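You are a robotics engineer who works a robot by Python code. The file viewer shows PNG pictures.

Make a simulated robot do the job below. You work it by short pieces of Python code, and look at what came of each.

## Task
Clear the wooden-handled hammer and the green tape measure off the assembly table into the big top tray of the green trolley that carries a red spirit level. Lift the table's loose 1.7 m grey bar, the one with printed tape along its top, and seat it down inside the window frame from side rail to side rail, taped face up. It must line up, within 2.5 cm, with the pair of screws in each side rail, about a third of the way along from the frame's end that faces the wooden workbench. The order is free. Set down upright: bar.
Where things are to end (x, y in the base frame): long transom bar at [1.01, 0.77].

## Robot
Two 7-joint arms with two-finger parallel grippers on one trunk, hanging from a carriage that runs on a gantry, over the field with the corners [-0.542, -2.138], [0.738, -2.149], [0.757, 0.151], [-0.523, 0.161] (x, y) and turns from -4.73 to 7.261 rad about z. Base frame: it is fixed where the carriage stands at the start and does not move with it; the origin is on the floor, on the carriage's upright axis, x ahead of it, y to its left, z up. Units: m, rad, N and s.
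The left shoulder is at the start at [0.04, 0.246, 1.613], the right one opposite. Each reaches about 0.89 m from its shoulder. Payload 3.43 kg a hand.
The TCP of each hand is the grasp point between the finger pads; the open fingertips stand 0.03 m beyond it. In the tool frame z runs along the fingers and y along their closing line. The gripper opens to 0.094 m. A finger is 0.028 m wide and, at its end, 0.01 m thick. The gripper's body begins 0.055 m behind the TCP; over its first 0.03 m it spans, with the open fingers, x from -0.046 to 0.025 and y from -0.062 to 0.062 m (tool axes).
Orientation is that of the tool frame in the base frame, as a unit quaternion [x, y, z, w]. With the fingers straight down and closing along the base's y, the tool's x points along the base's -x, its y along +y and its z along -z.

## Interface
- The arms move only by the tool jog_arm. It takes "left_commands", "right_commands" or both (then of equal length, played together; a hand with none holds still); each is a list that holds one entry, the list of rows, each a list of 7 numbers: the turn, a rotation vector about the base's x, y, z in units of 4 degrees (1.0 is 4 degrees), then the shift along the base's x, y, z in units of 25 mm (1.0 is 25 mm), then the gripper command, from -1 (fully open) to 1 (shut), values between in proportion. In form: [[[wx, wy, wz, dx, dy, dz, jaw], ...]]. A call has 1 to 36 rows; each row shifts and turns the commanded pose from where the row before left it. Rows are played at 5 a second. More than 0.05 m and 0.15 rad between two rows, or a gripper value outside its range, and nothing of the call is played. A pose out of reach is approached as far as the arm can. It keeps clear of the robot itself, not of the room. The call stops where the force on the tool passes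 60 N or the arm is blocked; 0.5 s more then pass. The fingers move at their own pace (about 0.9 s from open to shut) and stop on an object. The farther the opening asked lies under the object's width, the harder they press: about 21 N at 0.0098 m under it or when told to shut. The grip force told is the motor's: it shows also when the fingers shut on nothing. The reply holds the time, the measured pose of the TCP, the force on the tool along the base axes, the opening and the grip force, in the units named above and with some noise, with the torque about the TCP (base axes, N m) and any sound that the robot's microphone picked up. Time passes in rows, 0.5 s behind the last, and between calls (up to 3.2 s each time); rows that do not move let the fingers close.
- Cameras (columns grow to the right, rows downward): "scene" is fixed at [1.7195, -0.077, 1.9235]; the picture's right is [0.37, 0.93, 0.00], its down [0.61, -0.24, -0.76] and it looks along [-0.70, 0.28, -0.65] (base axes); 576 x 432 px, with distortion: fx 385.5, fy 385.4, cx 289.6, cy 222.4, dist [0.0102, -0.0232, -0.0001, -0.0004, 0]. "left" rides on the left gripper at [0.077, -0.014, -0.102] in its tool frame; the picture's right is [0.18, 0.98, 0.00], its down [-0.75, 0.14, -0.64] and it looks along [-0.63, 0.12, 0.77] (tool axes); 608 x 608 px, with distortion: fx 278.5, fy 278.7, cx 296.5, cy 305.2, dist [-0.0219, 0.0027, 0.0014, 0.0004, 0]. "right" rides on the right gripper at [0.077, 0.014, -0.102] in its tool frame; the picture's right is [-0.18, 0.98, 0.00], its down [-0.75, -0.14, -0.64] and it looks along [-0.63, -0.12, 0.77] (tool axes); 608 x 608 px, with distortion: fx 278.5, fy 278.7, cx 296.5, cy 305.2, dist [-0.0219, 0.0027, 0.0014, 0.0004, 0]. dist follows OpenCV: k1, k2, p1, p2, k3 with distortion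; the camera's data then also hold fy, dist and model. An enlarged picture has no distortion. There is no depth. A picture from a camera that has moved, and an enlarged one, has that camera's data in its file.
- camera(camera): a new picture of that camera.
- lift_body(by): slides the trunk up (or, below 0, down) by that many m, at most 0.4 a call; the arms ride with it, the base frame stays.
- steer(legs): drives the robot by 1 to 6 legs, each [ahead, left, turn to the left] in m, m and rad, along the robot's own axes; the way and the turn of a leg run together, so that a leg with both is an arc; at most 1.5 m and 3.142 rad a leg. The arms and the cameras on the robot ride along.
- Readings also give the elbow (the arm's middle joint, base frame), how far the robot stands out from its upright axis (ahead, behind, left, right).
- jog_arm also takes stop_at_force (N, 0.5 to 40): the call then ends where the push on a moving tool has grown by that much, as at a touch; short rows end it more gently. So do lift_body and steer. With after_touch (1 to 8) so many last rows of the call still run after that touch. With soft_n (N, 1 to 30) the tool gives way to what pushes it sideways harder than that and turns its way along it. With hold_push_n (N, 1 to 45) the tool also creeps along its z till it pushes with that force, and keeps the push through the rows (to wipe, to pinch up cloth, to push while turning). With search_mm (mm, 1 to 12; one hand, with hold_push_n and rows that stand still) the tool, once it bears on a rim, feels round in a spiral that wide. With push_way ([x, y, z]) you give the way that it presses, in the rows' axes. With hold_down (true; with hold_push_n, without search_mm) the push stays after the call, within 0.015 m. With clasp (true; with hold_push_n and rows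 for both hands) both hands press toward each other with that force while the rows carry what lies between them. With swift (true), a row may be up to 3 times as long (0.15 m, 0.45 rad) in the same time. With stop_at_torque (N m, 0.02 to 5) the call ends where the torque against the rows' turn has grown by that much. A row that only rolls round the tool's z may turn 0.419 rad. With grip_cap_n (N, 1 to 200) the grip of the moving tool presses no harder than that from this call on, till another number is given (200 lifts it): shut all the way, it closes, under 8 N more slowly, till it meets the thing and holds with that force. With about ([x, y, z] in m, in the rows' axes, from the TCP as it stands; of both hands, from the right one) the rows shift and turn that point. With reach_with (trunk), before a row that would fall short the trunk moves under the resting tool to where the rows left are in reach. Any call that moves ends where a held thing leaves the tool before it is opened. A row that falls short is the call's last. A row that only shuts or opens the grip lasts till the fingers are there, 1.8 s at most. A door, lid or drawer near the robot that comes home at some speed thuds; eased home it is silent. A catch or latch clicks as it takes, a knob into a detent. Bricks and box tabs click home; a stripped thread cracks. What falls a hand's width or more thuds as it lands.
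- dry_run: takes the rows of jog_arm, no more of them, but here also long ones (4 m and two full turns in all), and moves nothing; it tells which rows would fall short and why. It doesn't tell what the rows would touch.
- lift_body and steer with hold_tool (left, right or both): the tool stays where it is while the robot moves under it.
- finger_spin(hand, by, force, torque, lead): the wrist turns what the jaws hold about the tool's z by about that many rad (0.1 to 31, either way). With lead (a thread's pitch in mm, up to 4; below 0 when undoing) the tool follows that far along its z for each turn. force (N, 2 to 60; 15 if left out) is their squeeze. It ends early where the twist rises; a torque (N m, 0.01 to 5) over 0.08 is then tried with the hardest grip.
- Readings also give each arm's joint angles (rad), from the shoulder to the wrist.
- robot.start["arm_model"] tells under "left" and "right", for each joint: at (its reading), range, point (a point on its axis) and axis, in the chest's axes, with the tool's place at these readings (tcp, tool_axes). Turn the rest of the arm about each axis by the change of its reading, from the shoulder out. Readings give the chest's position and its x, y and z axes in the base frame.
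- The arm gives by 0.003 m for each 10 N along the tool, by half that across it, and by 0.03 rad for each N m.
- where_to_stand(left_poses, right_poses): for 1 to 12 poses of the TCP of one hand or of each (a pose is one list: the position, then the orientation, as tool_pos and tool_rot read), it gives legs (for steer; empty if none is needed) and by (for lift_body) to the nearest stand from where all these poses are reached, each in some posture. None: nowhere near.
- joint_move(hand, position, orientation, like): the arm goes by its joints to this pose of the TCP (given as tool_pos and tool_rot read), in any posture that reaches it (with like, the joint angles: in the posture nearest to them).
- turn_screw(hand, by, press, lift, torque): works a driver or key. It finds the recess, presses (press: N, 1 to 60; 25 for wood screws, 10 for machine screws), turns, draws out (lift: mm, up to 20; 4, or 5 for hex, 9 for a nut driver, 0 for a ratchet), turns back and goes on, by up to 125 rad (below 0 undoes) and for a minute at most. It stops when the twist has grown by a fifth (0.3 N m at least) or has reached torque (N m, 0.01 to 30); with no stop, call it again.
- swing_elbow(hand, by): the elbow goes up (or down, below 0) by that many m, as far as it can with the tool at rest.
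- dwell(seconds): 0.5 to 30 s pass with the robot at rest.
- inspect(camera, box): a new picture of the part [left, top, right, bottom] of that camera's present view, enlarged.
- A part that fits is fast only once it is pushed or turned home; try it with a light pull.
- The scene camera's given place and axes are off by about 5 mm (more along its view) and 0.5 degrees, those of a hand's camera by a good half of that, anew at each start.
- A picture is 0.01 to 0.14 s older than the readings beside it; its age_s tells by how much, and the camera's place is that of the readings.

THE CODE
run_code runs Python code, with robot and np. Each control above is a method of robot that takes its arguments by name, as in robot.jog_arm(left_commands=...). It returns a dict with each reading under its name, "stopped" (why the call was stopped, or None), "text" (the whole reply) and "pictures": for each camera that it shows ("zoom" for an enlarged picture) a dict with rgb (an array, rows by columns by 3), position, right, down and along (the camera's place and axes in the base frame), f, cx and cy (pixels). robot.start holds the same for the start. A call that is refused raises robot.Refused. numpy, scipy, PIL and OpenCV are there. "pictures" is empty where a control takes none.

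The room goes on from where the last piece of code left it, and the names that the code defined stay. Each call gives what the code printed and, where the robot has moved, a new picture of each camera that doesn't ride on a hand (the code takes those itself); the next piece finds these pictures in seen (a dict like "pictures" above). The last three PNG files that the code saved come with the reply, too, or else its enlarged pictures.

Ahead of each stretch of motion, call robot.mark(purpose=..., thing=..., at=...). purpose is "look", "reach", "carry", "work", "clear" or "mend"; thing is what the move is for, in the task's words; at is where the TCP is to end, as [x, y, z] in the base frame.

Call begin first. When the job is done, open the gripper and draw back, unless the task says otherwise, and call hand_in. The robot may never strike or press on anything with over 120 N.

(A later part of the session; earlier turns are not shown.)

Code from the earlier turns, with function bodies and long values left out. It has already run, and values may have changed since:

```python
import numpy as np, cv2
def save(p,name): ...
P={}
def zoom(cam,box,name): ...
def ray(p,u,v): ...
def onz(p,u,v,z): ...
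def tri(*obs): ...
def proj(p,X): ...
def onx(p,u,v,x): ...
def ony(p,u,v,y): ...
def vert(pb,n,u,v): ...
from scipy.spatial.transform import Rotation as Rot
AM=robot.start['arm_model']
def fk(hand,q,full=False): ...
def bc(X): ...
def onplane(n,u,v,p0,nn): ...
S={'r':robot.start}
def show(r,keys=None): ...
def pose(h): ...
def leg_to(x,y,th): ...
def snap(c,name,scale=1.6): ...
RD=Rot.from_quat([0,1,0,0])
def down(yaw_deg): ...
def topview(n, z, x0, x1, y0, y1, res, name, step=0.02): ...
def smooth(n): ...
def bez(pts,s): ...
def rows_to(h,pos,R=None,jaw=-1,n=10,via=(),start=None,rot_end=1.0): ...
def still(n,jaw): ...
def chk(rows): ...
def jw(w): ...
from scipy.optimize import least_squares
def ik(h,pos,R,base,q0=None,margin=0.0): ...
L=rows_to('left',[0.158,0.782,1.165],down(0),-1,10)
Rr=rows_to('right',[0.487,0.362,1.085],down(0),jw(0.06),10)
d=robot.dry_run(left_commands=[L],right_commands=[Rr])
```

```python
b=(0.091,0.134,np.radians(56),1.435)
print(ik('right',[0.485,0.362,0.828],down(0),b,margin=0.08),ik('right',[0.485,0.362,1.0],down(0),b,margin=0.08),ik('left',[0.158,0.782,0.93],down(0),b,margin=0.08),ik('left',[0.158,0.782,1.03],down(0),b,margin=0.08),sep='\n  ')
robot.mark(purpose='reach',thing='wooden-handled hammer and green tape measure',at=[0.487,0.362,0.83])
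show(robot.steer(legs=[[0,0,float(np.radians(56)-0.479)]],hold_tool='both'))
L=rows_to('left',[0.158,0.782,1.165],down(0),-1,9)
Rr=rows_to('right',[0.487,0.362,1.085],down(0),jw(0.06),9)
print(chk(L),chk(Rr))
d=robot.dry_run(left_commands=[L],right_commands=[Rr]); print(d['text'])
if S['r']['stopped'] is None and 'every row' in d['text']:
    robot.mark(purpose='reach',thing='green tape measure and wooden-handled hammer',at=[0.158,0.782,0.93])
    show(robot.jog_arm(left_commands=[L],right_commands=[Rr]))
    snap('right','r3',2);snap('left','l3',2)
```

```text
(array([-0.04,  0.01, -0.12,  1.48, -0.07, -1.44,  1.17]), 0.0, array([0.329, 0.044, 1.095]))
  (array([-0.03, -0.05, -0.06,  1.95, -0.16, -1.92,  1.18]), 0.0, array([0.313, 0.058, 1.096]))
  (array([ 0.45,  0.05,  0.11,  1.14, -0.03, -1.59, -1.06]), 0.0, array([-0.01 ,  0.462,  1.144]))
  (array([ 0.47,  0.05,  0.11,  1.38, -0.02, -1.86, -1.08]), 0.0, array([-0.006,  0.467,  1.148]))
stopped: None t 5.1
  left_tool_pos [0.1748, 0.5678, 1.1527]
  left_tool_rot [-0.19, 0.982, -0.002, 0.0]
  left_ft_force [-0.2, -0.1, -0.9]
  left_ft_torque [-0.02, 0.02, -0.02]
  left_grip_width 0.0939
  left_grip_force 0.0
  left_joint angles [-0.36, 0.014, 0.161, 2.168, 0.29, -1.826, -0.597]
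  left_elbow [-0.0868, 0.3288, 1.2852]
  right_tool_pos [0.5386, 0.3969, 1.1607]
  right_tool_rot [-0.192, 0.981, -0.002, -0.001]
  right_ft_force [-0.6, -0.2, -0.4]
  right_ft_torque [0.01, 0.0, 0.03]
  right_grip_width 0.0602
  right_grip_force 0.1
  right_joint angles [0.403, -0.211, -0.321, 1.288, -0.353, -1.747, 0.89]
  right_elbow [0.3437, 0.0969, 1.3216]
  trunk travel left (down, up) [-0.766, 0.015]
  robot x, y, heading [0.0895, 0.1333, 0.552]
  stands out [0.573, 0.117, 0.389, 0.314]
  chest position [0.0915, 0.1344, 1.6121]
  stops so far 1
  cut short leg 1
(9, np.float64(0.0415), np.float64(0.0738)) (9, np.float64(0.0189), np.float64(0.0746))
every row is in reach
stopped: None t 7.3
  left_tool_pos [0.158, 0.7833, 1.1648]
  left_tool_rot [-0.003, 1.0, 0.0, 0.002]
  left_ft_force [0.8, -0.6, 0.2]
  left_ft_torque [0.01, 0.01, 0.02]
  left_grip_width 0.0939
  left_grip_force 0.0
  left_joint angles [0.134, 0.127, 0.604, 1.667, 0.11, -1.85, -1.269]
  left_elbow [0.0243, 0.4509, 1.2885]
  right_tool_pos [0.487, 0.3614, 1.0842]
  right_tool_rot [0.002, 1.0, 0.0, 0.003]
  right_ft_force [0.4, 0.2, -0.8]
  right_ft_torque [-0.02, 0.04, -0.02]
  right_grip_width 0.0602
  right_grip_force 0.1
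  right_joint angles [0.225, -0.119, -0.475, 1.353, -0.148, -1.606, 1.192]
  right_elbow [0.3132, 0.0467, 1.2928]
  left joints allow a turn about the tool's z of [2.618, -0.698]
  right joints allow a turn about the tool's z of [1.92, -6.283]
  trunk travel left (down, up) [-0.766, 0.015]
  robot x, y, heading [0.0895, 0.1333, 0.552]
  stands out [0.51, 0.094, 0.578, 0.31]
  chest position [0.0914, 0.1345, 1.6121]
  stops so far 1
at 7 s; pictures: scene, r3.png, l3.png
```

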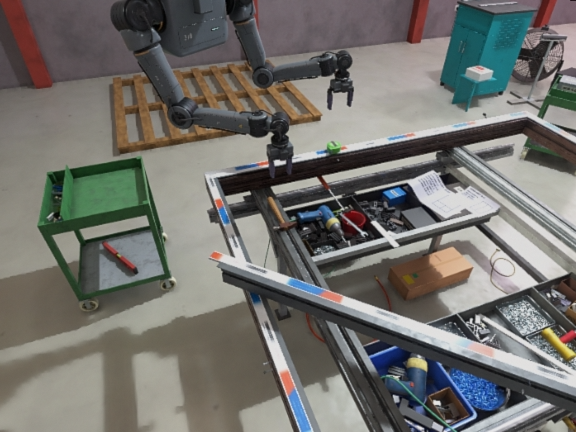

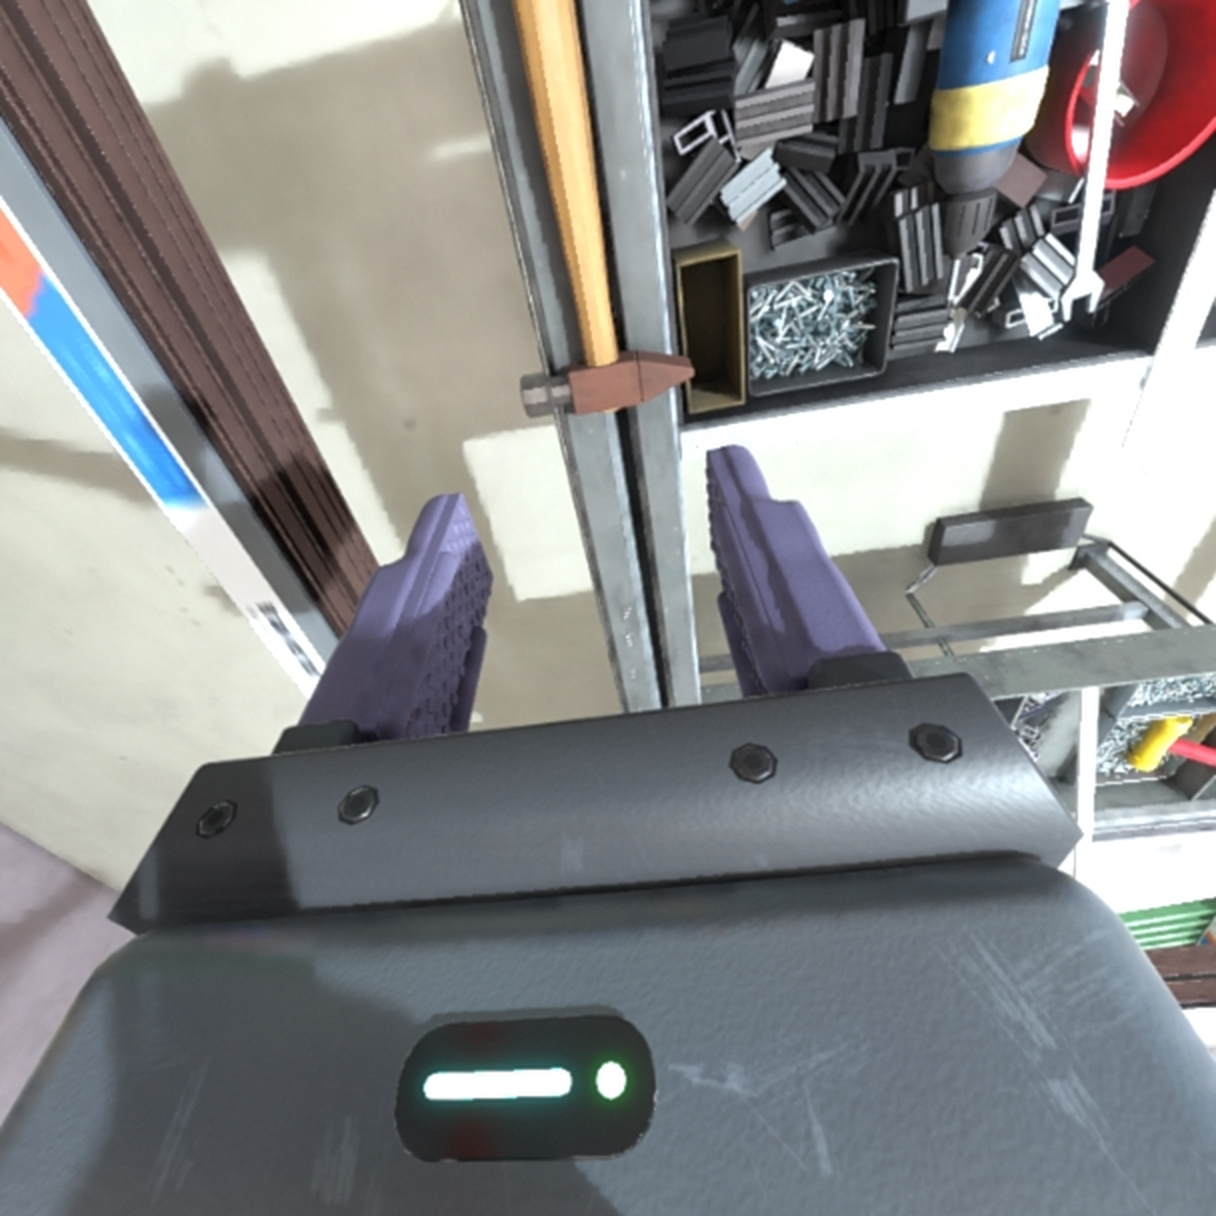

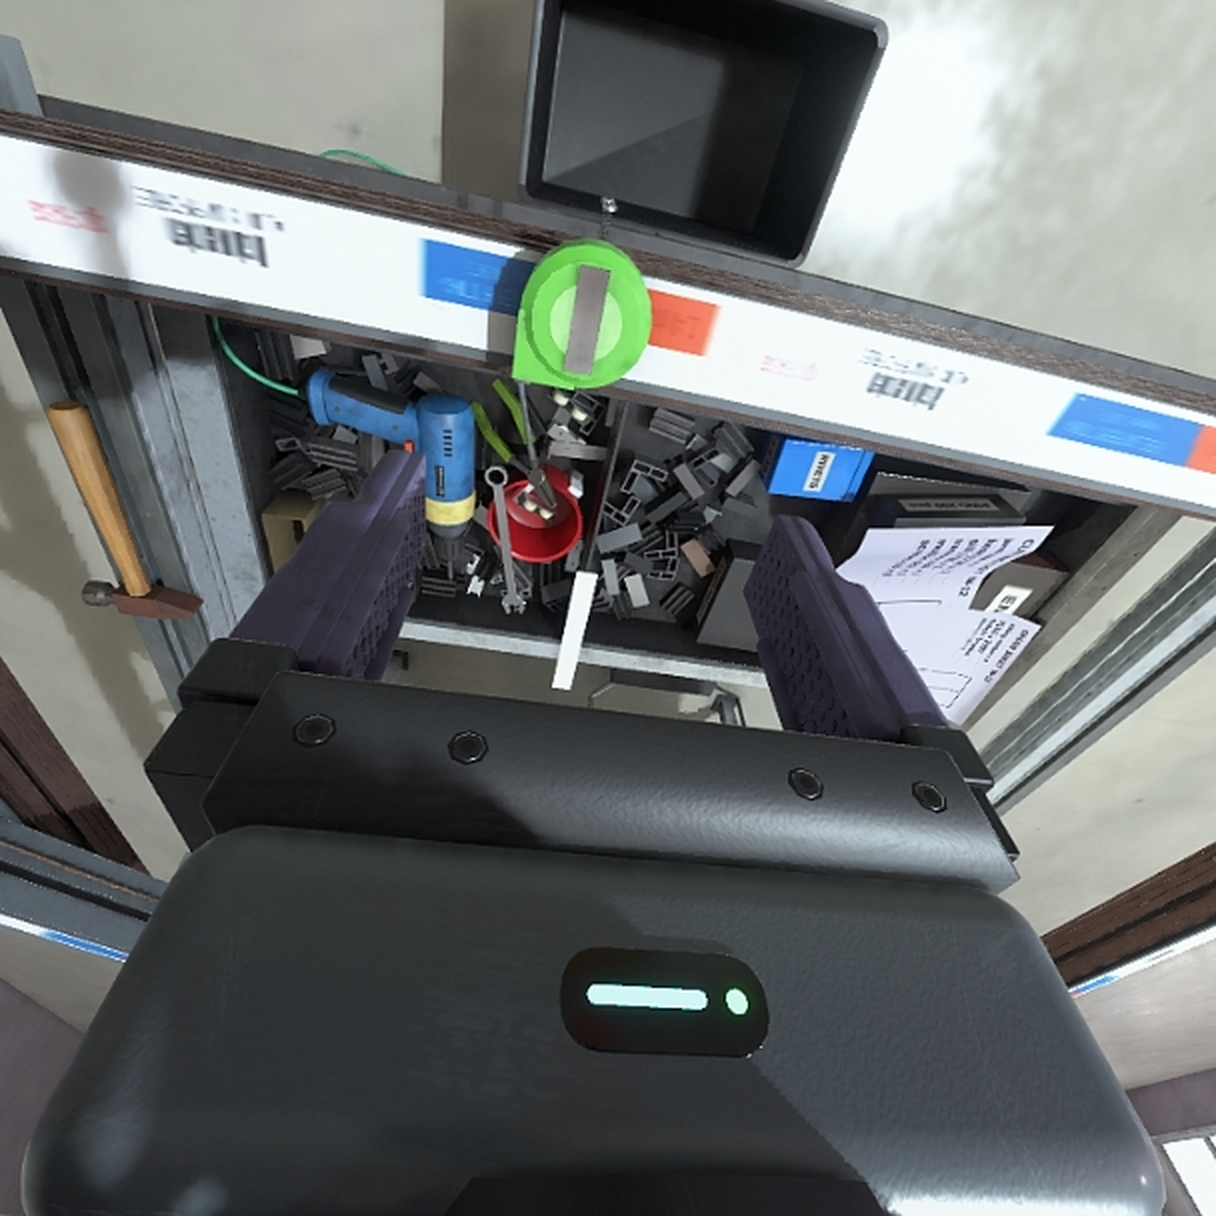

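```python
zoom('left',[195,70,375,210],'zl_tape3')
robot.mark(purpose='reach',thing='green tape measure and wooden-handled hammer',at=[0.158,0.782,0.93])
show(robot.lift_body(by=-0.175))
snap('left','l4',2);snap('right','r4',2)
```

```text
zl_tape3 (608, 608, 3) {'position': array([0.0817, 0.7684, 1.2659]), 'right': array([-0.1879,  0.9822, -0.0009]), 'down': array([0.7507, 0.1442, 0.6446]), 'along': array([ 0.6334,  0.1203, -0.7644]), 'f': 922.5, 'cx': 343.3, 'cy': 859.8, 'age_s': 0.022}
stopped: None t 10.0
  left_tool_pos [0.1583, 0.7815, 0.9919]
  left_tool_rot [-0.003, 1.0, 0.0, 0.002]
  left_ft_force [-0.4, 0.6, -0.1]
  left_ft_torque [-0.02, 0.02, 0.0]
  left_grip_width 0.0939
  left_grip_force 0.0
  left_joint angles [0.131, 0.129, 0.597, 1.669, 0.127, -1.85, -1.278]
  left_elbow [0.0225, 0.4544, 1.1113]
  right_tool_pos [0.4857, 0.3635, 0.9115]
  right_tool_rot [0.001, 1.0, 0.0, 0.002]
  right_ft_force [0.1, -0.4, 0.9]
  right_ft_torque [0.01, 0.02, 0.0]
  right_grip_width 0.0602
  right_grip_force 0.0
  right_joint angles [0.225, -0.12, -0.485, 1.353, -0.099, -1.606, 1.15]
  right_elbow [0.3109, 0.0479, 1.1175]
  trunk travel left (down, up) [-0.591, 0.19]
  robot x, y, heading [0.0895, 0.1333, 0.552]
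  stands out [0.509, 0.094, 0.578, 0.31]
  chest position [0.0914, 0.1326, 1.4384]
  stops so far 1
at 10 s; pictures: scene, zl_tape3.png, l4.png, r4.png
```

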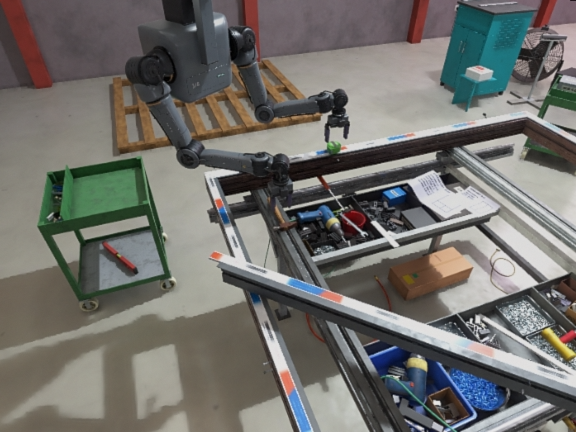

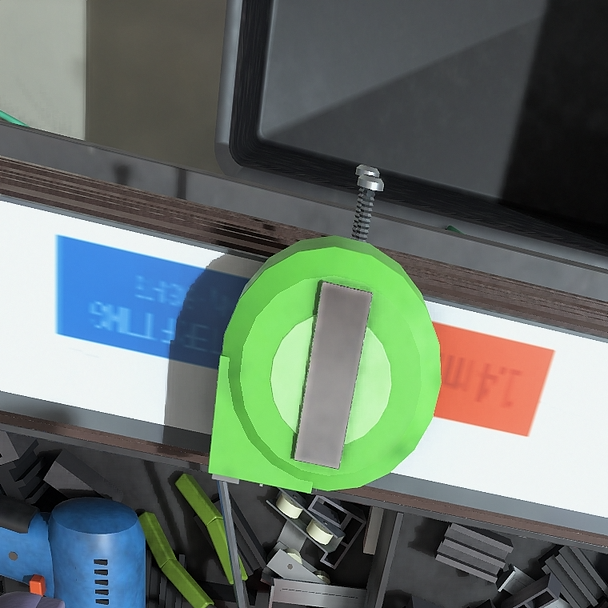

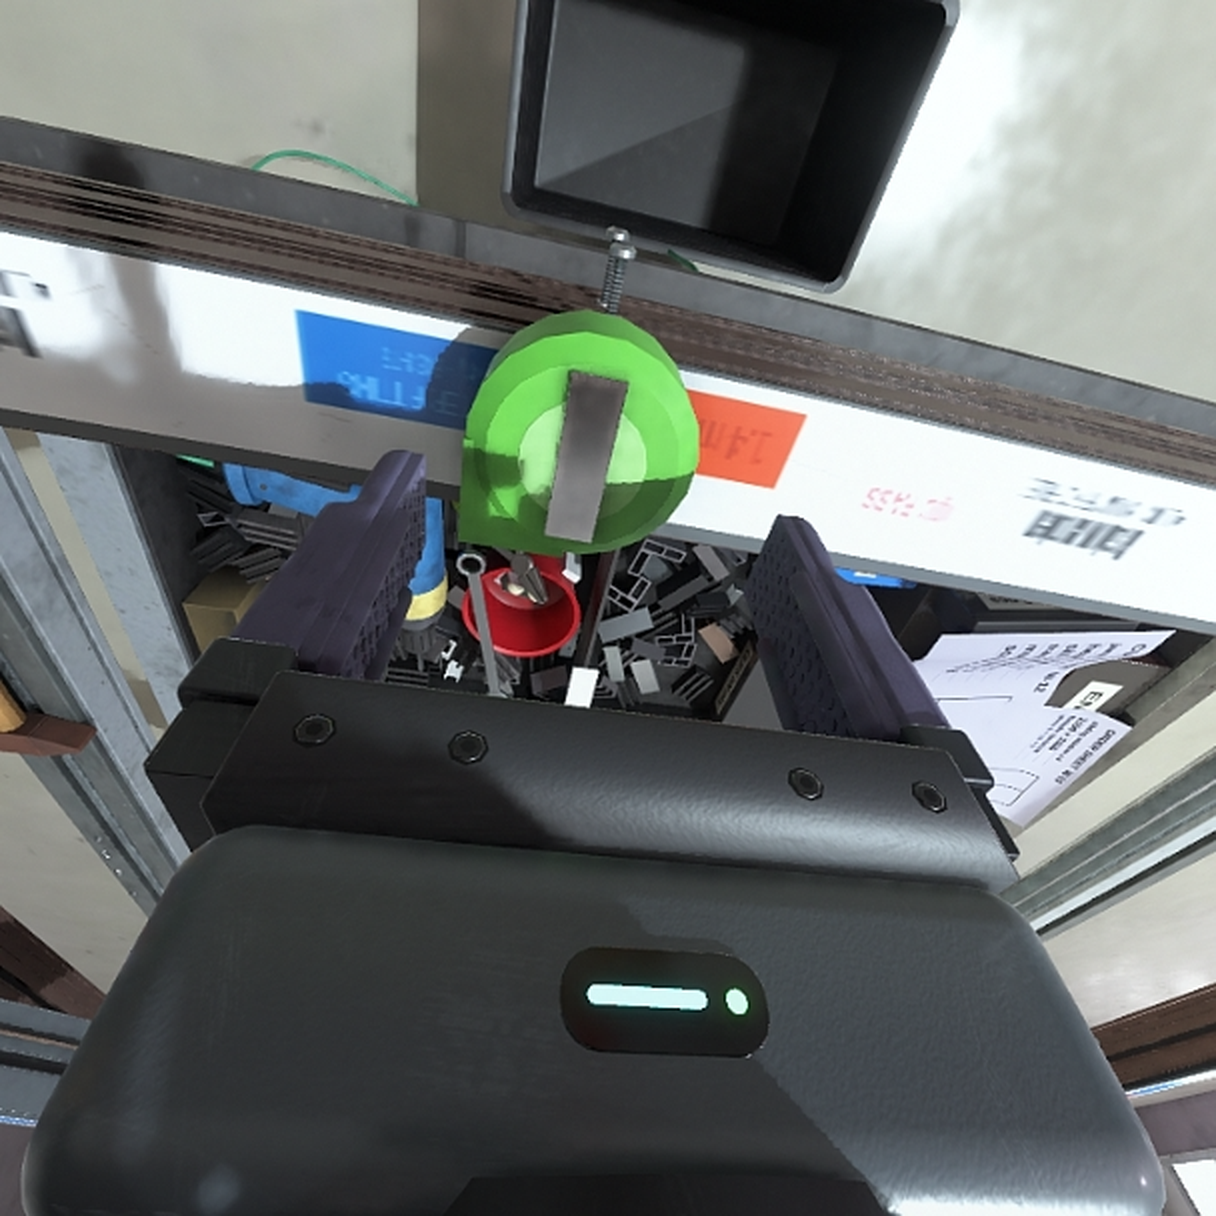

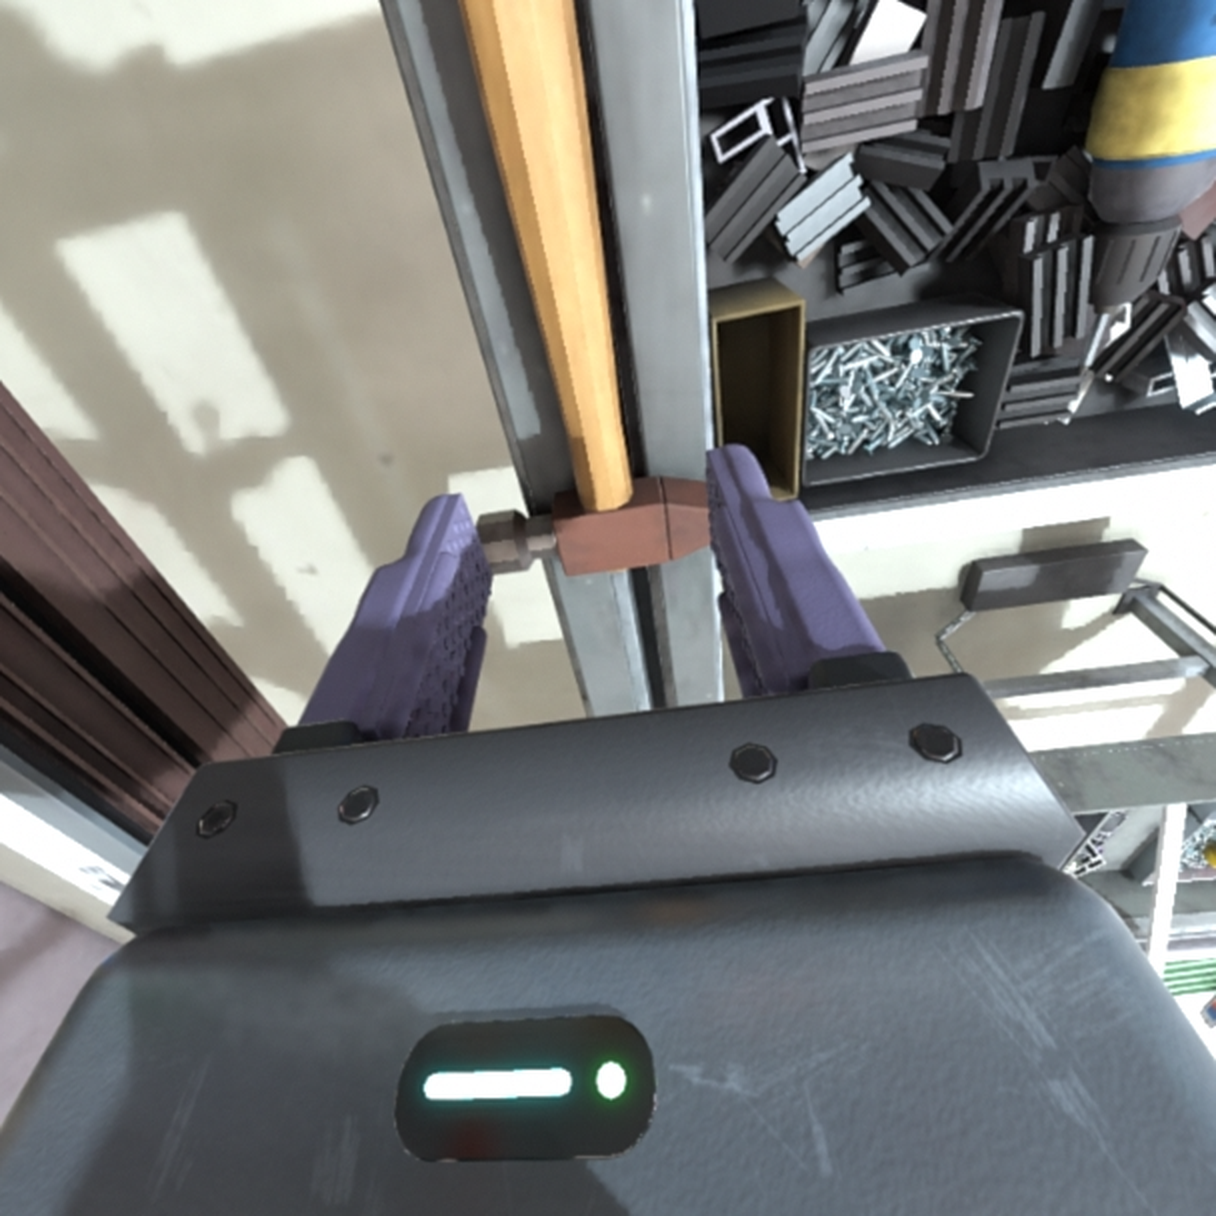

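```python
H=lambda n,u,v:(n,u/2-0.25,v/2-0.25)
OBS={
'b1a':[('z_corner',270,75),('zl_corner',293,36)],
'b1b':[('z_corner',276,94),('zl_corner',287,106)],
'o1a':[('z_corner',476,36),('zl_corner',577,116),H('l1',516,134),H('l2',401,80)],
'o1b':[('z_corner',486,54),('zl_corner',553,176),H('l1',485,194),H('l2',380,148)],
'ic':[('z_corner',163,139),('zl_corner',121,128)],
'tic':[('z_corner',138,138),('zl_corner',87,106)],
'soa':[('z_corner',148,267),('zl_corner',84,362)],
'sob':[('z_corner',182,260),('zl_corner',114,366)],
'sba':[('z_corner',203,415),('zr_hammer',73,305),H('r2',38,168),H('r1',22,66),H('r3',164,505)],
'sbb':[('z_corner',240,406),('zr_hammer',116,297),H('r2',88,177),H('r1',76,82),H('r3',201,505)],
'b2a':[('z_tape',151,222),('zl_tape1',162,82),('zl_tape3',56,235),H('l4',295,310),H('l2',782,375)],
'b2b':[('z_tape',164,239),('zl_tape1',63,172),('zl_tape3',57,335),H('l4',305,401),H('l2',749,415)],
'o2a':[('z_tape',333,188),('zl_tape1',525,442),('zl_tape3',555,351),H('l4',808,415)],
'o2b':[('z_tape',347,203),('zl_tape1',432,506),('zl_tape3',529,437),H('l4',775,488)],
'lipa':[('z_barend',93,101),('z_barend2',90,57),('zr_barend2',176,343)],
'lipb':[('z_barend',65,134),('z_barend2',33,122),('zr_barend2',47,459)],
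'bot+':[('z_barend2',173,353),('zr_barend2',200,186)],
'bot-':[('zr_barend2',310,80),H('r2',110,568),H('r1',65,502)],
'c1':[('z_tape',242,160),('zl_tape1',464,334),('zl_tape3',322,283),H('l4',570,371)],
'c2':[('z_tape',259,157),('zl_tape1',499,366),('zl_tape3',372,293),H('l4',628,382)],
'c3':[('z_tape',268,190),('zl_tape1',277,469),('zl_tape3',295,459),H('l4',546,534)],
'c4':[('z_tape',286,186),('zl_tape1',310,499),('zl_tape3',339,468),H('l4',593,542)],
'h1':[('z_hammer',264,294),('zr_hammer',441,193),H('r1',512,200),H('r2',515,236),H('r3',569,373),H('r4',556,517)],
'h2':[('z_hammer',275,319),('zr_hammer',422,247),H('r1',503,247),H('r2',511,281),H('r3',576,414),H('r4',566,575)],
'h3':[('z_hammer',320,282),('zr_hammer',513,179),H('r1',574,222),H('r2',579,250),H('r3',637,359),H('r4',665,502)],
'h4':[('z_hammer',332,305),('zr_hammer',494,232),H('r1',564,266),H('r2',573,294),H('r3',640,402),H('r4',671,560)],
'ts1':[('z_barend',498,152),('zr_hammer',338,505),H('r1',470,480),H('r3',627,612)],
'ts2':[('z_barend',511,182),('zr_hammer',325,539),H('r1',463,510),H('r3',630,640)],
'ts3':[('z_barend',530,221),('zr_hammer',311,580),H('r1',455,544),H('r3',633,673)],
'fs1':[('z_farcorner',379,255),('zl_far1',425,348)],
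'fs2':[('z_farcorner',388,317),('zl_far1',282,281)],
}
ONF=['b1a','b1b','o1a','o1b','ic','tic','soa','sob','sba','sbb','b2a','b2b','o2a','o2b','bot+','bot-']
def camof(n):
    if n.startswith('zl') or n.startswith('l'): return 1
    if n.startswith('zr') or n.startswith('r'): return 2
    return 0
def corr(p,e):
    A=np.array([p['right'],p['down'],p['along']]).T; q=dict(p)
    q['position']=p['position']+A@e[:3]; B=A@Rot.from_rotvec(e[3:]).as_matrix()
    q['right'],q['down'],q['along']=B.T; return q
RAW={}
def pkey(n): return (camof(n),)+tuple(np.round(RAW[n]['position'],4))
def bundle(verbose=True):
    global E,XP,ZF,PE
    for n in P:
        if n not in RAW: RAW[n]=P[n]
    names=list(OBS); used=sorted({o[0] for k in names for o in OBS[k]})
    keys=sorted({pkey(n) for n in used if camof(n)})
    X0=np.array([tri(*OBS[k])[0] for k in names])
    sig=np.array([[.005,.005,.008,.008,.008,.008],[.003,.003,.004,.005,.005,.005],[.003,.003,.004,.005,.005,.005]]); sp=np.array([.0008]*3+[.0015]*3)
    nk=len(keys)
    def f(v,det=False):
        e=v[:18].reshape(3,6); pe=v[18:18+6*nk].reshape(nk,6); X=v[19+6*nk:].reshape(-1,3); zf=v[18+6*nk]
        C={n:corr(RAW[n],e[camof(n)]+(pe[keys.index(pkey(n))] if camof(n) else 0)) for n in used}
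        r=[(e/sig).ravel(),(pe/sp).ravel()]
        for k,x in zip(names,X):
            for n,u,w in OBS[k]:
                d=(proj(C[n],x)-[u,w])/(1.5 if n[0]=='z' else 0.7); r.append(d)
                if det and np.abs(d).max()>2.2: print('  res',k,n,d)
            if k in ONF: r.append([(x[2]-zf)/0.0005])
        return np.concatenate(r)
    s=least_squares(f,np.r_[np.zeros(18+6*nk),0.897,X0.ravel()],loss='soft_l1',x_scale=0.005)
    v=s.x; E=v[:18].reshape(3,6); PE=dict(zip(keys,v[18:18+6*nk].reshape(nk,6))); ZF=v[18+6*nk]; XP=dict(zip(names,v[19+6*nk:].reshape(-1,3)))
    f(v,True); fix()
    print('cost',s.cost,'zf',ZF); print(E)
    if verbose:
        for k in XP: print(k,XP[k])
def fix():
    for n in list(P):
        if n not in RAW: RAW[n]=P[n]
        P[n]=corr(RAW[n],E[camof(n)]+PE.get(pkey(n),0))
bundle()
print('handle',[onz(*H('r4',u,v),0.811) for u,v in [(562,420),(624,420),(500,170),(595,170)]])
```

```text
res sbb r3 [ 0.7816 -3.5091]
cost 34.700606399396904 zf 0.9006488415766023
[[ 0.0021  0.      0.0061  0.0033 -0.003  -0.0076]
 [-0.0023  0.0001 -0.0054  0.0011  0.0052  0.0005]
 [ 0.0024  0.0006  0.006  -0.0012 -0.0003 -0.0007]]
b1a [0.1314 0.255  0.9007]
b1b [0.1608 0.2544 0.9007]
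o1a [0.1321 0.4303 0.9006]
o1b [0.1619 0.4307 0.9006]
ic [0.1901 0.1548 0.9006]
tic [0.1834 0.1362 0.9007]
soa [0.3494 0.1069 0.9007]
sob [0.3488 0.1315 0.9006]
sba [0.5245 0.1053 0.9006]
sbb [0.5245 0.1296 0.9009]
b2a [0.1336 0.6798 0.9007]
b2b [0.1636 0.6796 0.9008]
o2a [0.135  0.8545 0.9004]
o2b [0.1645 0.8544 0.9006]
lipa [0.7621 0.0258 0.9977]
lipb [ 0.787  -0.0002  0.9983]
bot+ [0.8195 0.0301 0.9004]
bot- [0.7933 0.056  0.9007]
c1 [0.1249 0.7683 0.9393]
c2 [0.1246 0.7843 0.9391]
c3 [0.1778 0.7688 0.9386]
c4 [0.178  0.7845 0.9386]
h1 [0.5181 0.3431 0.8241]
h2 [0.5455 0.3417 0.8233]
h3 [0.5187 0.385  0.8235]
h4 [0.5454 0.3846 0.8235]
ts1 [0.7383 0.3466 0.8026]
ts2 [0.7728 0.3442 0.8018]
ts3 [0.8169 0.3417 0.8017]
fs1 [0.3443 2.0404 0.8663]
fs2 [0.3852 2.0339 0.8199]
handle [array([0.4862, 0.3524, 0.811 ]), array([0.4903, 0.3743, 0.811 ]), array([0.4131, 0.351 , 0.811 ]), array([0.418 , 0.3771, 0.811 ])]
at 10 s; pictures: none, as the robot has not moved
```

```python
L=rows_to('left',[0.154,0.7768,0.935],down(0),-1,6)
Rr=rows_to('right',[0.496,0.3638,0.8325],down(0),jw(0.06),6)
d=robot.dry_run(left_commands=[L],right_commands=[Rr]); print(d['text'])
robot.mark(purpose='reach',thing='green tape measure and wooden-handled hammer',at=[0.154,0.777,0.935])
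show(robot.jog_arm(left_commands=[L+still(6,1)],right_commands=[Rr+still(6,1)]))
snap('left','l5',1.3);snap('right','r5',1.3)
```

```text
every row is in reach
stopped: None t 13.7
  left_tool_pos [0.1533, 0.7768, 0.9314]
  left_tool_rot [0.002, 1.0, 0.001, -0.003]
  left_ft_force [1.3, -1.4, 0.2]
  left_mean force [-0.14, 0.4, -0.09]
  left_ft_torque [0.0, 0.01, -0.03]
  left_grip_width 0.0761
  left_grip_force 20.7
  left_joint angles [0.105, 0.099, 0.611, 1.557, 0.115, -1.702, -1.286]
  left_elbow [0.0226, 0.4407, 1.1057]
  right_tool_pos [0.4969, 0.3634, 0.8307]
  right_tool_rot [0.001, 1.0, 0.0, -0.001]
  right_ft_force [-0.9, -0.2, 0.3]
  right_mean force [-0.16, -0.1, 0.19]
  right_ft_torque [0.01, -0.01, -0.01]
  right_grip_width 0.0236
  right_grip_force 21.0
  right_joint angles [0.298, -0.131, -0.48, 1.033, -0.131, -1.358, 1.176]
  right_elbow [0.3266, 0.0618, 1.1266]
  left joints allow a turn about the tool's z of [2.793, -5.236]
  right joints allow a turn about the tool's z of [0.524, -6.283]
  trunk travel left (down, up) [-0.591, 0.19]
  robot x, y, heading [0.0895, 0.1333, 0.552]
  stands out [0.519, 0.094, 0.569, 0.31]
  chest position [0.0913, 0.134, 1.4375]
  stops so far 1
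at 14 s; pictures: scene, l5.png, r5.png
```

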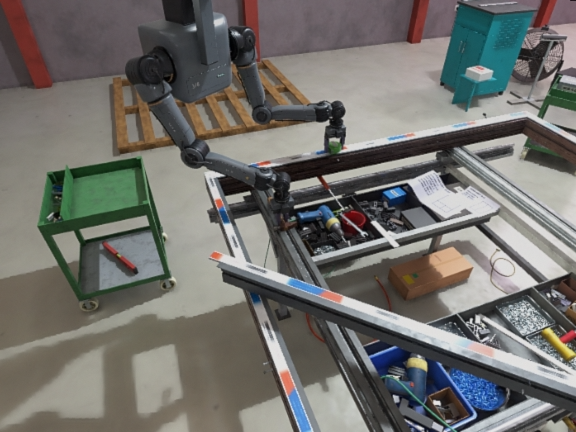

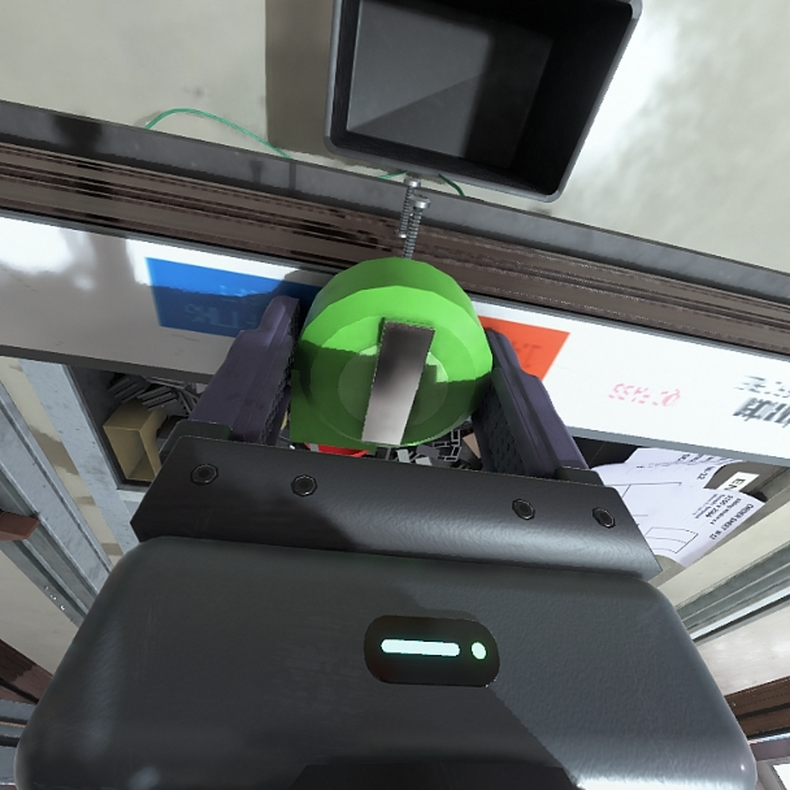

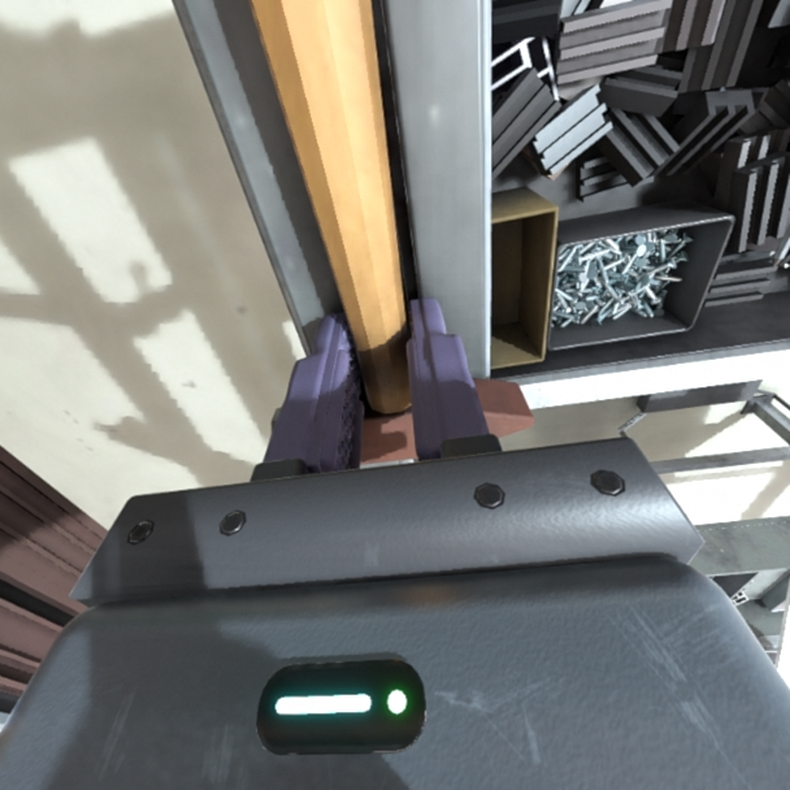

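```python
fix()
a=onz('z_wheels',82,340,0.15); b=onz('z_wheels',491,240,0.15)
print(a,vert(a,'z_tray',32,345),b,vert(b,'z_tray',526,243))
print([onz('z_tray',u,v,0.715) for u,v in [(32,345),(526,243),(494,34),(75,106)]])
c=onz('z_tray',330,64,0.715); print('back rim',c, 'floor',onx('z_tray',330,109,c[0]))
print('divider base',onz('z_tray',193,134,0.65),onz('z_tray',179,310,0.65))
def rel(f,l,z,base=None):
    x,y,t=base if base is not None else S['r']['robot x, y, heading']
    return np.array([x+f*np.cos(t)-l*np.sin(t),y+f*np.sin(t)+l*np.cos(t),z])
b=(0.091,0.134,0.552,1.4375)
for z in [0.985,0.67]:
    print(ik('left',rel(0.33,0.135,z),down(0),b,margin=0.05),ik('right',rel(0.37,-0.12,z),down(0),b,margin=0.05),sep='\n')
pl,_=pose('left');pr,_=pose('right')
tl=rel(0.33,0.135,0.985);tr=rel(0.37,-0.12,0.985)
L=rows_to('left',tl,None,1,15,via=[pl+[0,0,0.07],[0.2,0.68,0.99]])
Rr=rows_to('right',tr,None,1,15,via=[pr+[0,0,0.10],[pr[0],pr[1]-0.02,0.99]])
print(tl,tr,chk(L),chk(Rr))
d=robot.dry_run(left_commands=[L],right_commands=[Rr]); print(d['text'])
print(pr+np.cumsum(np.array(Rr)[:,3:6],0)*0.025)
```

```text
[ 0.002  -0.6935  0.15  ] [ 0.0019 -0.6932  0.7087] [ 0.0168 -0.1796  0.15  ] [ 0.0168 -0.1801  0.7168]
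[array([ 0.0108, -0.6899,  0.715 ]), array([ 0.0142, -0.1802,  0.715 ]), array([-0.4762, -0.1743,  0.715 ]), array([-0.4815, -0.6869,  0.715 ])]
back rim [-0.4736 -0.3826  0.715 ] floor [-0.4736 -0.4017  0.6491]
divider base [-0.4724 -0.5701  0.65  ] [-0.0892 -0.5718  0.65  ]
(array([-0.19,  0.14, -0.43,  2.09,  0.16, -1.87, -0.26]), 0.0, array([-0.051,  0.376,  1.101]))
(array([-0.11, -0.02, -0.3 ,  1.97, -0.16, -1.87,  1.  ]), 0.0, array([ 0.241, -0.046,  1.098]))
(array([ 0.02, -0.31,  0.13,  0.87,  0.45, -0.8 , -1.01]), 0.0, array([0.08 , 0.301, 1.114]))
(array([ 0.19, -0.01, -0.47,  0.73, -0.12, -0.89,  1.12]), 0.0, array([0.322, 0.007, 1.11 ]))
[0.2997 0.4213 0.985 ] [0.4675 0.2251 0.985 ] (15, np.float64(0.0573), np.float64(0.0)) (15, np.float64(0.0239), np.float64(0.0))
left hand would fall short: row 12, 13, 14, 15 (row 12: the arm would meet the robot's body; short by 0.045 m and 0.0 rad; another posture of the arm reaches the last pose; with reach_with the robot looks for a place from which the rows are in reach)
[[0.4969 0.3634 0.8329]
 [0.4969 0.3633 0.8401]
 [0.4969 0.363  0.8529]
 [0.4968 0.362  0.8707]
 [0.4966 0.3594 0.8923]
 [0.4958 0.3541 0.9154]
 [0.4944 0.3449 0.9374]
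 [0.4918 0.3311 0.956 ]
 [0.488  0.3128 0.9699]
 [0.4833 0.2915 0.9787]
 [0.4783 0.2698 0.9833]
 [0.4737 0.2505 0.985 ]
 [0.4702 0.2361 0.9853]
 [0.4681 0.2277 0.9851]
 [0.4675 0.2251 0.985 ]]
at 14 s; pictures: scene
```

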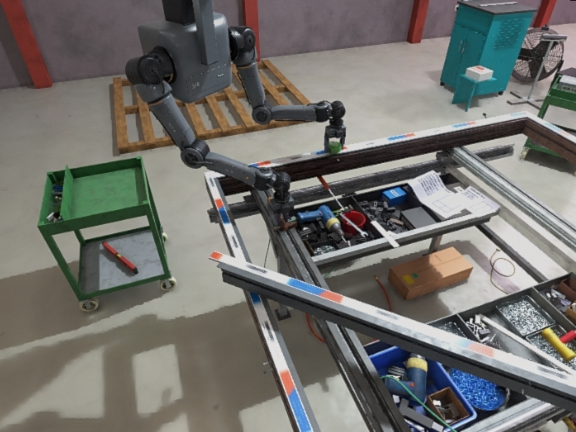

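```python
tl=rel(0.39,0.19,0.98);tr=rel(0.385,-0.075,0.985)
L=rows_to('left',tl,None,1,15,via=[pl+[0,0,0.07],[0.2,0.68,0.985]])
Rr=rows_to('right',tr,None,1,15,via=[pr+[0,0,0.10],[pr[0],pr[1]-0.02,0.99]])
print(tl,tr,chk(L),chk(Rr))
L2=rows_to('left',tl-[0,0,0.31],None,1,12,start=(tl,RD));R2=rows_to('right',tr-[0,0,0.31],None,1,12,start=(tr,RD))
d=robot.dry_run(left_commands=[L+L2],right_commands=[Rr+R2]); print(d['text'])
```

```text
[0.3219 0.4996 0.98  ] [0.4566 0.2713 0.985 ] (15, np.float64(0.0478), np.float64(0.0)) (15, np.float64(0.0235), np.float64(0.0))
left hand would fall short: row 13, 14, 15 (row 13: the arm would meet the robot's body; short by 0.009 m and 0.0 rad; another posture of the arm reaches the last pose; with reach_with the robot looks for a place from which the rows are in reach)
at 14 s; pictures: scene
```

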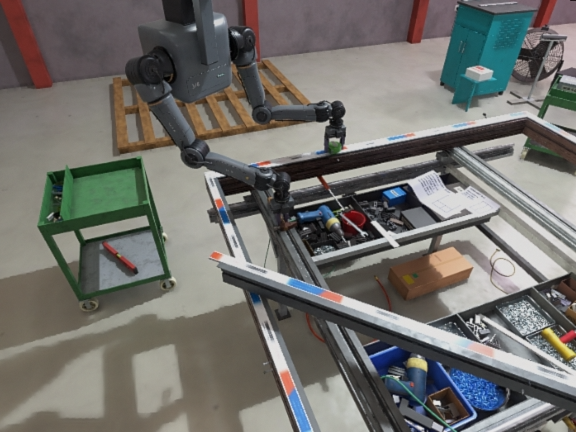

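```python
tl=rel(0.385,0.27,0.975);tr=rel(0.385,-0.06,0.98)
L=rows_to('left',tl,None,1,14,via=[pl+[0,0,0.06],[0.19,0.70,0.98]])
Rr=rows_to('right',tr,None,1,14,via=[pr+[0,0,0.10],[pr[0],pr[1]-0.02,0.985]])
print(tl,tr,chk(L),chk(Rr))
L2=rows_to('left',rel(0.37,0.19,0.675),None,1,12,start=(tl,RD));R2=rows_to('right',tr-[0,0,0.31],None,1,12,start=(tr,RD))
d=robot.dry_run(left_commands=[L+L2],right_commands=[Rr+R2]); print(d['text'])
if 'every row' in d['text']:
    robot.mark(purpose='carry',thing='wooden-handled hammer and green tape measure',at=[-0.11,-0.31,0.68])
    show(robot.jog_arm(left_commands=[L],right_commands=[Rr]))
    snap('left','l6',1.5);snap('right','r6',1.5)
```

```text
[0.2757 0.5651 0.975 ] [0.4488 0.2841 0.98  ] (14, np.float64(0.0381), np.float64(0.0)) (14, np.float64(0.0244), np.float64(0.0))
every row is in reach
stopped: None t 17.0
  left_tool_pos [0.276, 0.5663, 0.9771]
  left_tool_rot [0.002, 1.0, 0.001, -0.003]
  left_ft_force [0.6, 0.1, -2.0]
  left_ft_torque [-0.04, 0.0, 0.0]
  left_grip_width 0.0761
  left_grip_force 21.1
  left_joint angles [-0.122, 0.058, -0.009, 1.969, 0.187, -1.855, -0.717]
  left_elbow [-0.0211, 0.3768, 1.096]
  right_tool_pos [0.4497, 0.284, 0.9792]
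  right_tool_rot [0.0, 1.0, 0.0, -0.001]
  right_ft_force [0.7, -0.1, -4.0]
  right_ft_torque [-0.02, 0.01, -0.02]
  right_grip_width 0.0236
  right_grip_force 20.9
  right_joint angles [-0.012, -0.059, -0.415, 1.838, -0.204, -1.857, 1.164]
  right_elbow [0.2576, -0.0111, 1.0972]
  left joints allow a turn about the tool's z of [2.443, 0.0]
  right joints allow a turn about the tool's z of [2.618, -0.873]
  trunk travel left (down, up) [-0.591, 0.19]
  robot x, y, heading [0.0895, 0.1333, 0.552]
  stands out [0.437, 0.094, 0.325, 0.307]
  chest position [0.0912, 0.1339, 1.4374]
  stops so far 1
at 17 s; pictures: scene, l6.png, r6.png
```

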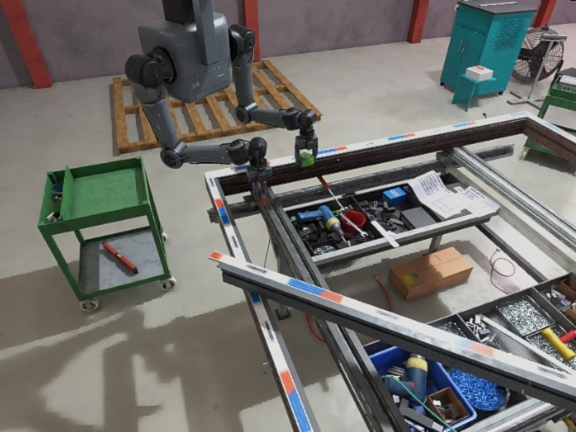

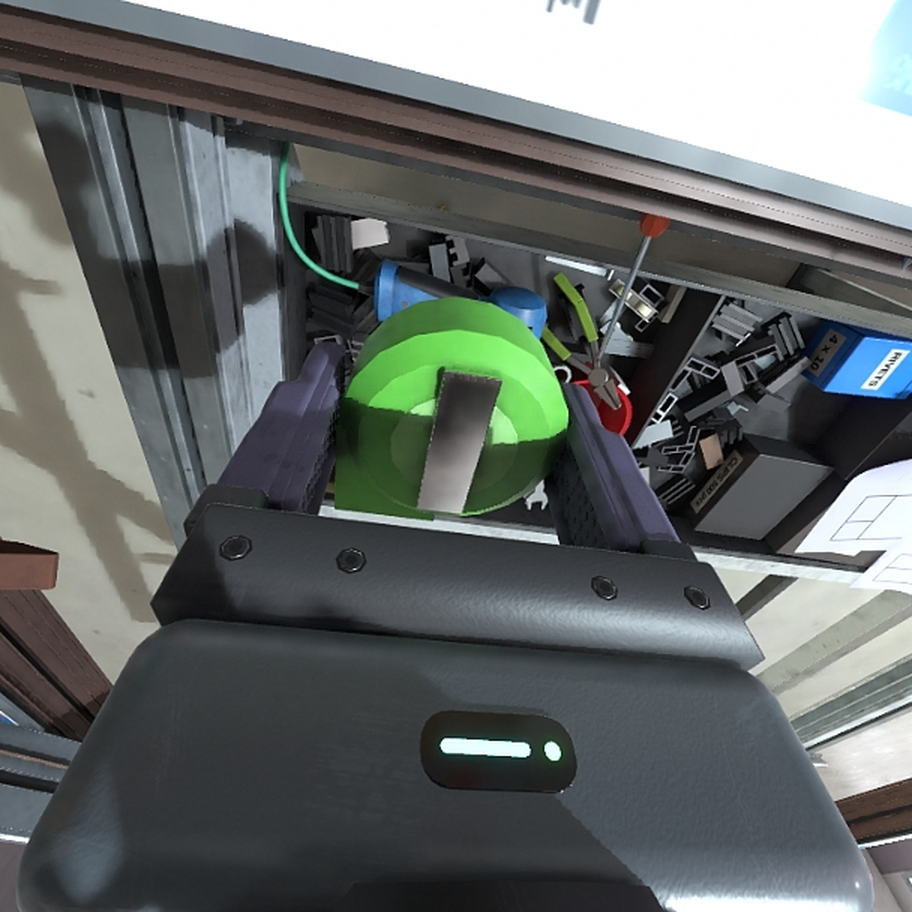

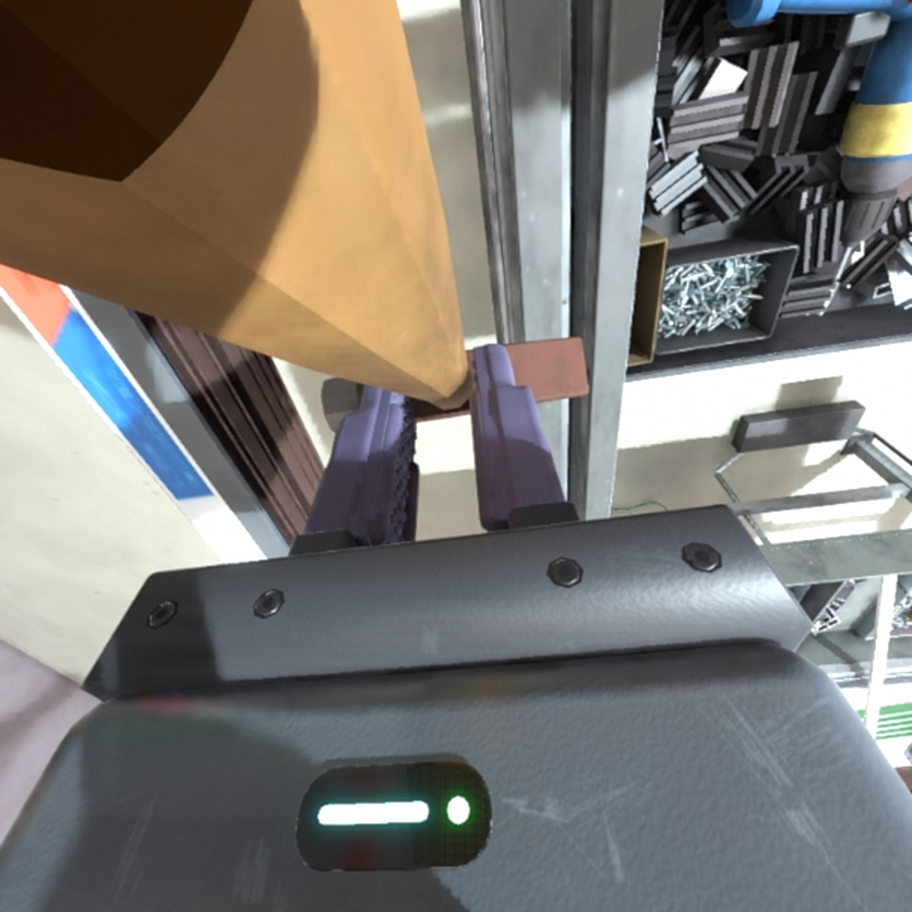

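```python
zoom('scene',[215,135,325,217],'z_hamheld')
zoom('left',[0,280,130,410],'zl_hamheld')
```

```text
z_hamheld (435, 576, 3) {'position': array([ 1.7195, -0.077 ,  1.9235]), 'right': array([0.3657, 0.9307, 0.    ]), 'down': array([ 0.6084, -0.239 , -0.7568]), 'along': array([-0.7044,  0.2767, -0.6536]), 'f': 2019.3, 'cx': 390.4, 'cy': 460.3, 'age_s': 0.018}
zl_hamheld (608, 608, 3) {'position': array([0.1991, 0.5512, 1.0784]), 'right': array([-0.1815,  0.9834,  0.0012]), 'down': array([0.7579, 0.1391, 0.6374]), 'along': array([ 0.6266,  0.1166, -0.7705]), 'f': 1244.6, 'cx': 1358.3, 'cy': 124.1, 'age_s': 0.036}
at 17 s; pictures: z_hamheld.png, zl_hamheld.png
```

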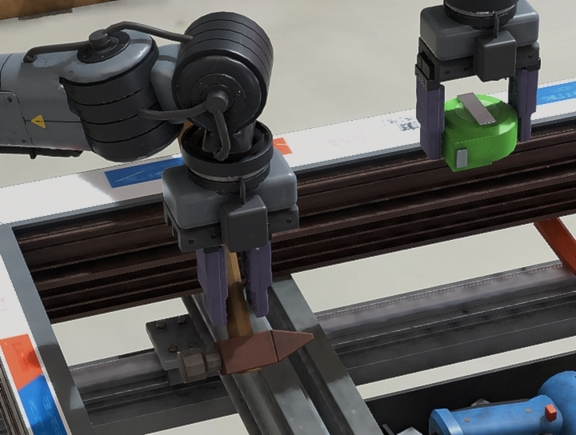

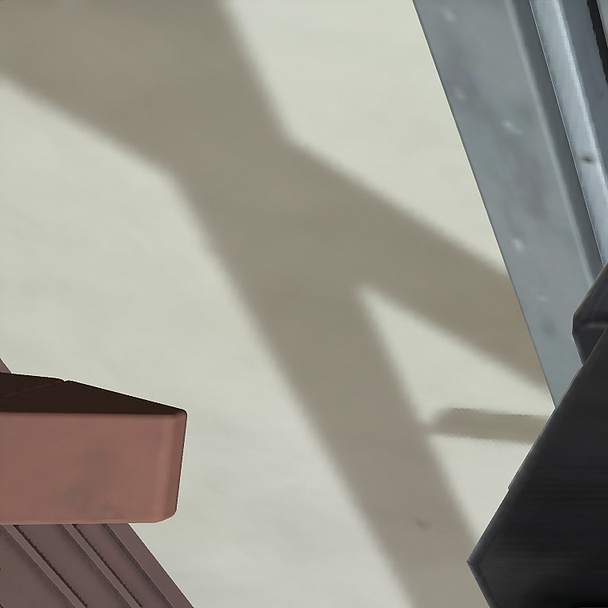

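```python
fix()
G=lambda n,u,v:(n,u/1.5-0.17,v/1.5-0.17)
a=tri(('zl_hamheld',186,412),G('r6',581,339)); b=tri(('zl_hamheld',175,519),G('r6',588,395)); print('peen ends',a,b)
d=b[0]-a[0]; print('tilt',np.degrees(np.arctan2(d[0],d[2])))
print(ony('z_hamheld',226,374,0.263),ony('z_hamheld',219,342,0.263))
```

```text
peen ends (array([0.4587, 0.3406, 0.9133]), [0.0003, 0.0003]) (array([0.4776, 0.3405, 0.9273]), [0.0, 0.0])
tilt 53.47114463301485
[0.4858 0.263  0.9211] [0.4708 0.263  0.9425]
at 17 s; pictures: none, as the robot has not moved
```

```python
Rt=Rot.from_euler('y',-25,degrees=True)*down(0)
Rr=rows_to('right',[0.51,0.278,1.02],Rt,1,8)
d=robot.dry_run(right_commands=[Rr]); print(d['text'],chk(Rr))
if 'every row' in d['text']:
    robot.mark(purpose='carry',thing='wooden-handled hammer and green tape measure',at=[-0.11,-0.31,0.68])
    show(robot.jog_arm(right_commands=[Rr]))
    snap('right','r7',1.5)
    zoom('scene',[225,135,335,217],'z_hamheld2')
```

```text
every row is in reach (8, np.float64(0.0154), np.float64(0.0923))
stopped: None t 18.9
  left_tool_pos [0.2758, 0.5663, 0.977]
  left_tool_rot [0.002, 1.0, 0.001, -0.003]
  left_ft_force [-0.3, 0.2, -1.9]
  left_ft_torque [0.03, 0.0, -0.01]
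  left_grip_width 0.0761
  left_grip_force 21.1
  left_joint angles [-0.122, 0.058, -0.009, 1.969, 0.187, -1.855, -0.719]
  left_elbow [-0.0223, 0.3765, 1.0983]
  right_tool_pos [0.5086, 0.2766, 1.0209]
  right_tool_rot [0.0, 0.976, 0.001, 0.217]
  right_ft_force [0.4, -0.4, -4.0]
  right_ft_torque [0.0, 0.09, 0.0]
  right_grip_width 0.0236
  right_grip_force 21.7
  right_joint angles [0.225, 0.304, -0.766, 1.936, -0.239, -1.78, 1.548]
  right_elbow [0.3784, -0.072, 1.1204]
  right joints allow a turn about the tool's z of [2.269, -1.396]
  trunk travel left (down, up) [-0.591, 0.19]
  robot x, y, heading [0.0895, 0.1333, 0.552]
  stands out [0.463, 0.094, 0.325, 0.402]
  chest position [0.0913, 0.1339, 1.4374]
  stops so far 1
z_hamheld2 (435, 576, 3) {'position': array([ 1.7195, -0.077 ,  1.9235]), 'right': array([0.3657, 0.9307, 0.    ]), 'down': array([ 0.6084, -0.239 , -0.7568]), 'along': array([-0.7044,  0.2767, -0.6536]), 'f': 2019.3, 'cx': 338.1, 'cy': 460.3, 'age_s': 0.044}
at 19 s; pictures: scene, r7.png, z_hamheld2.png
```

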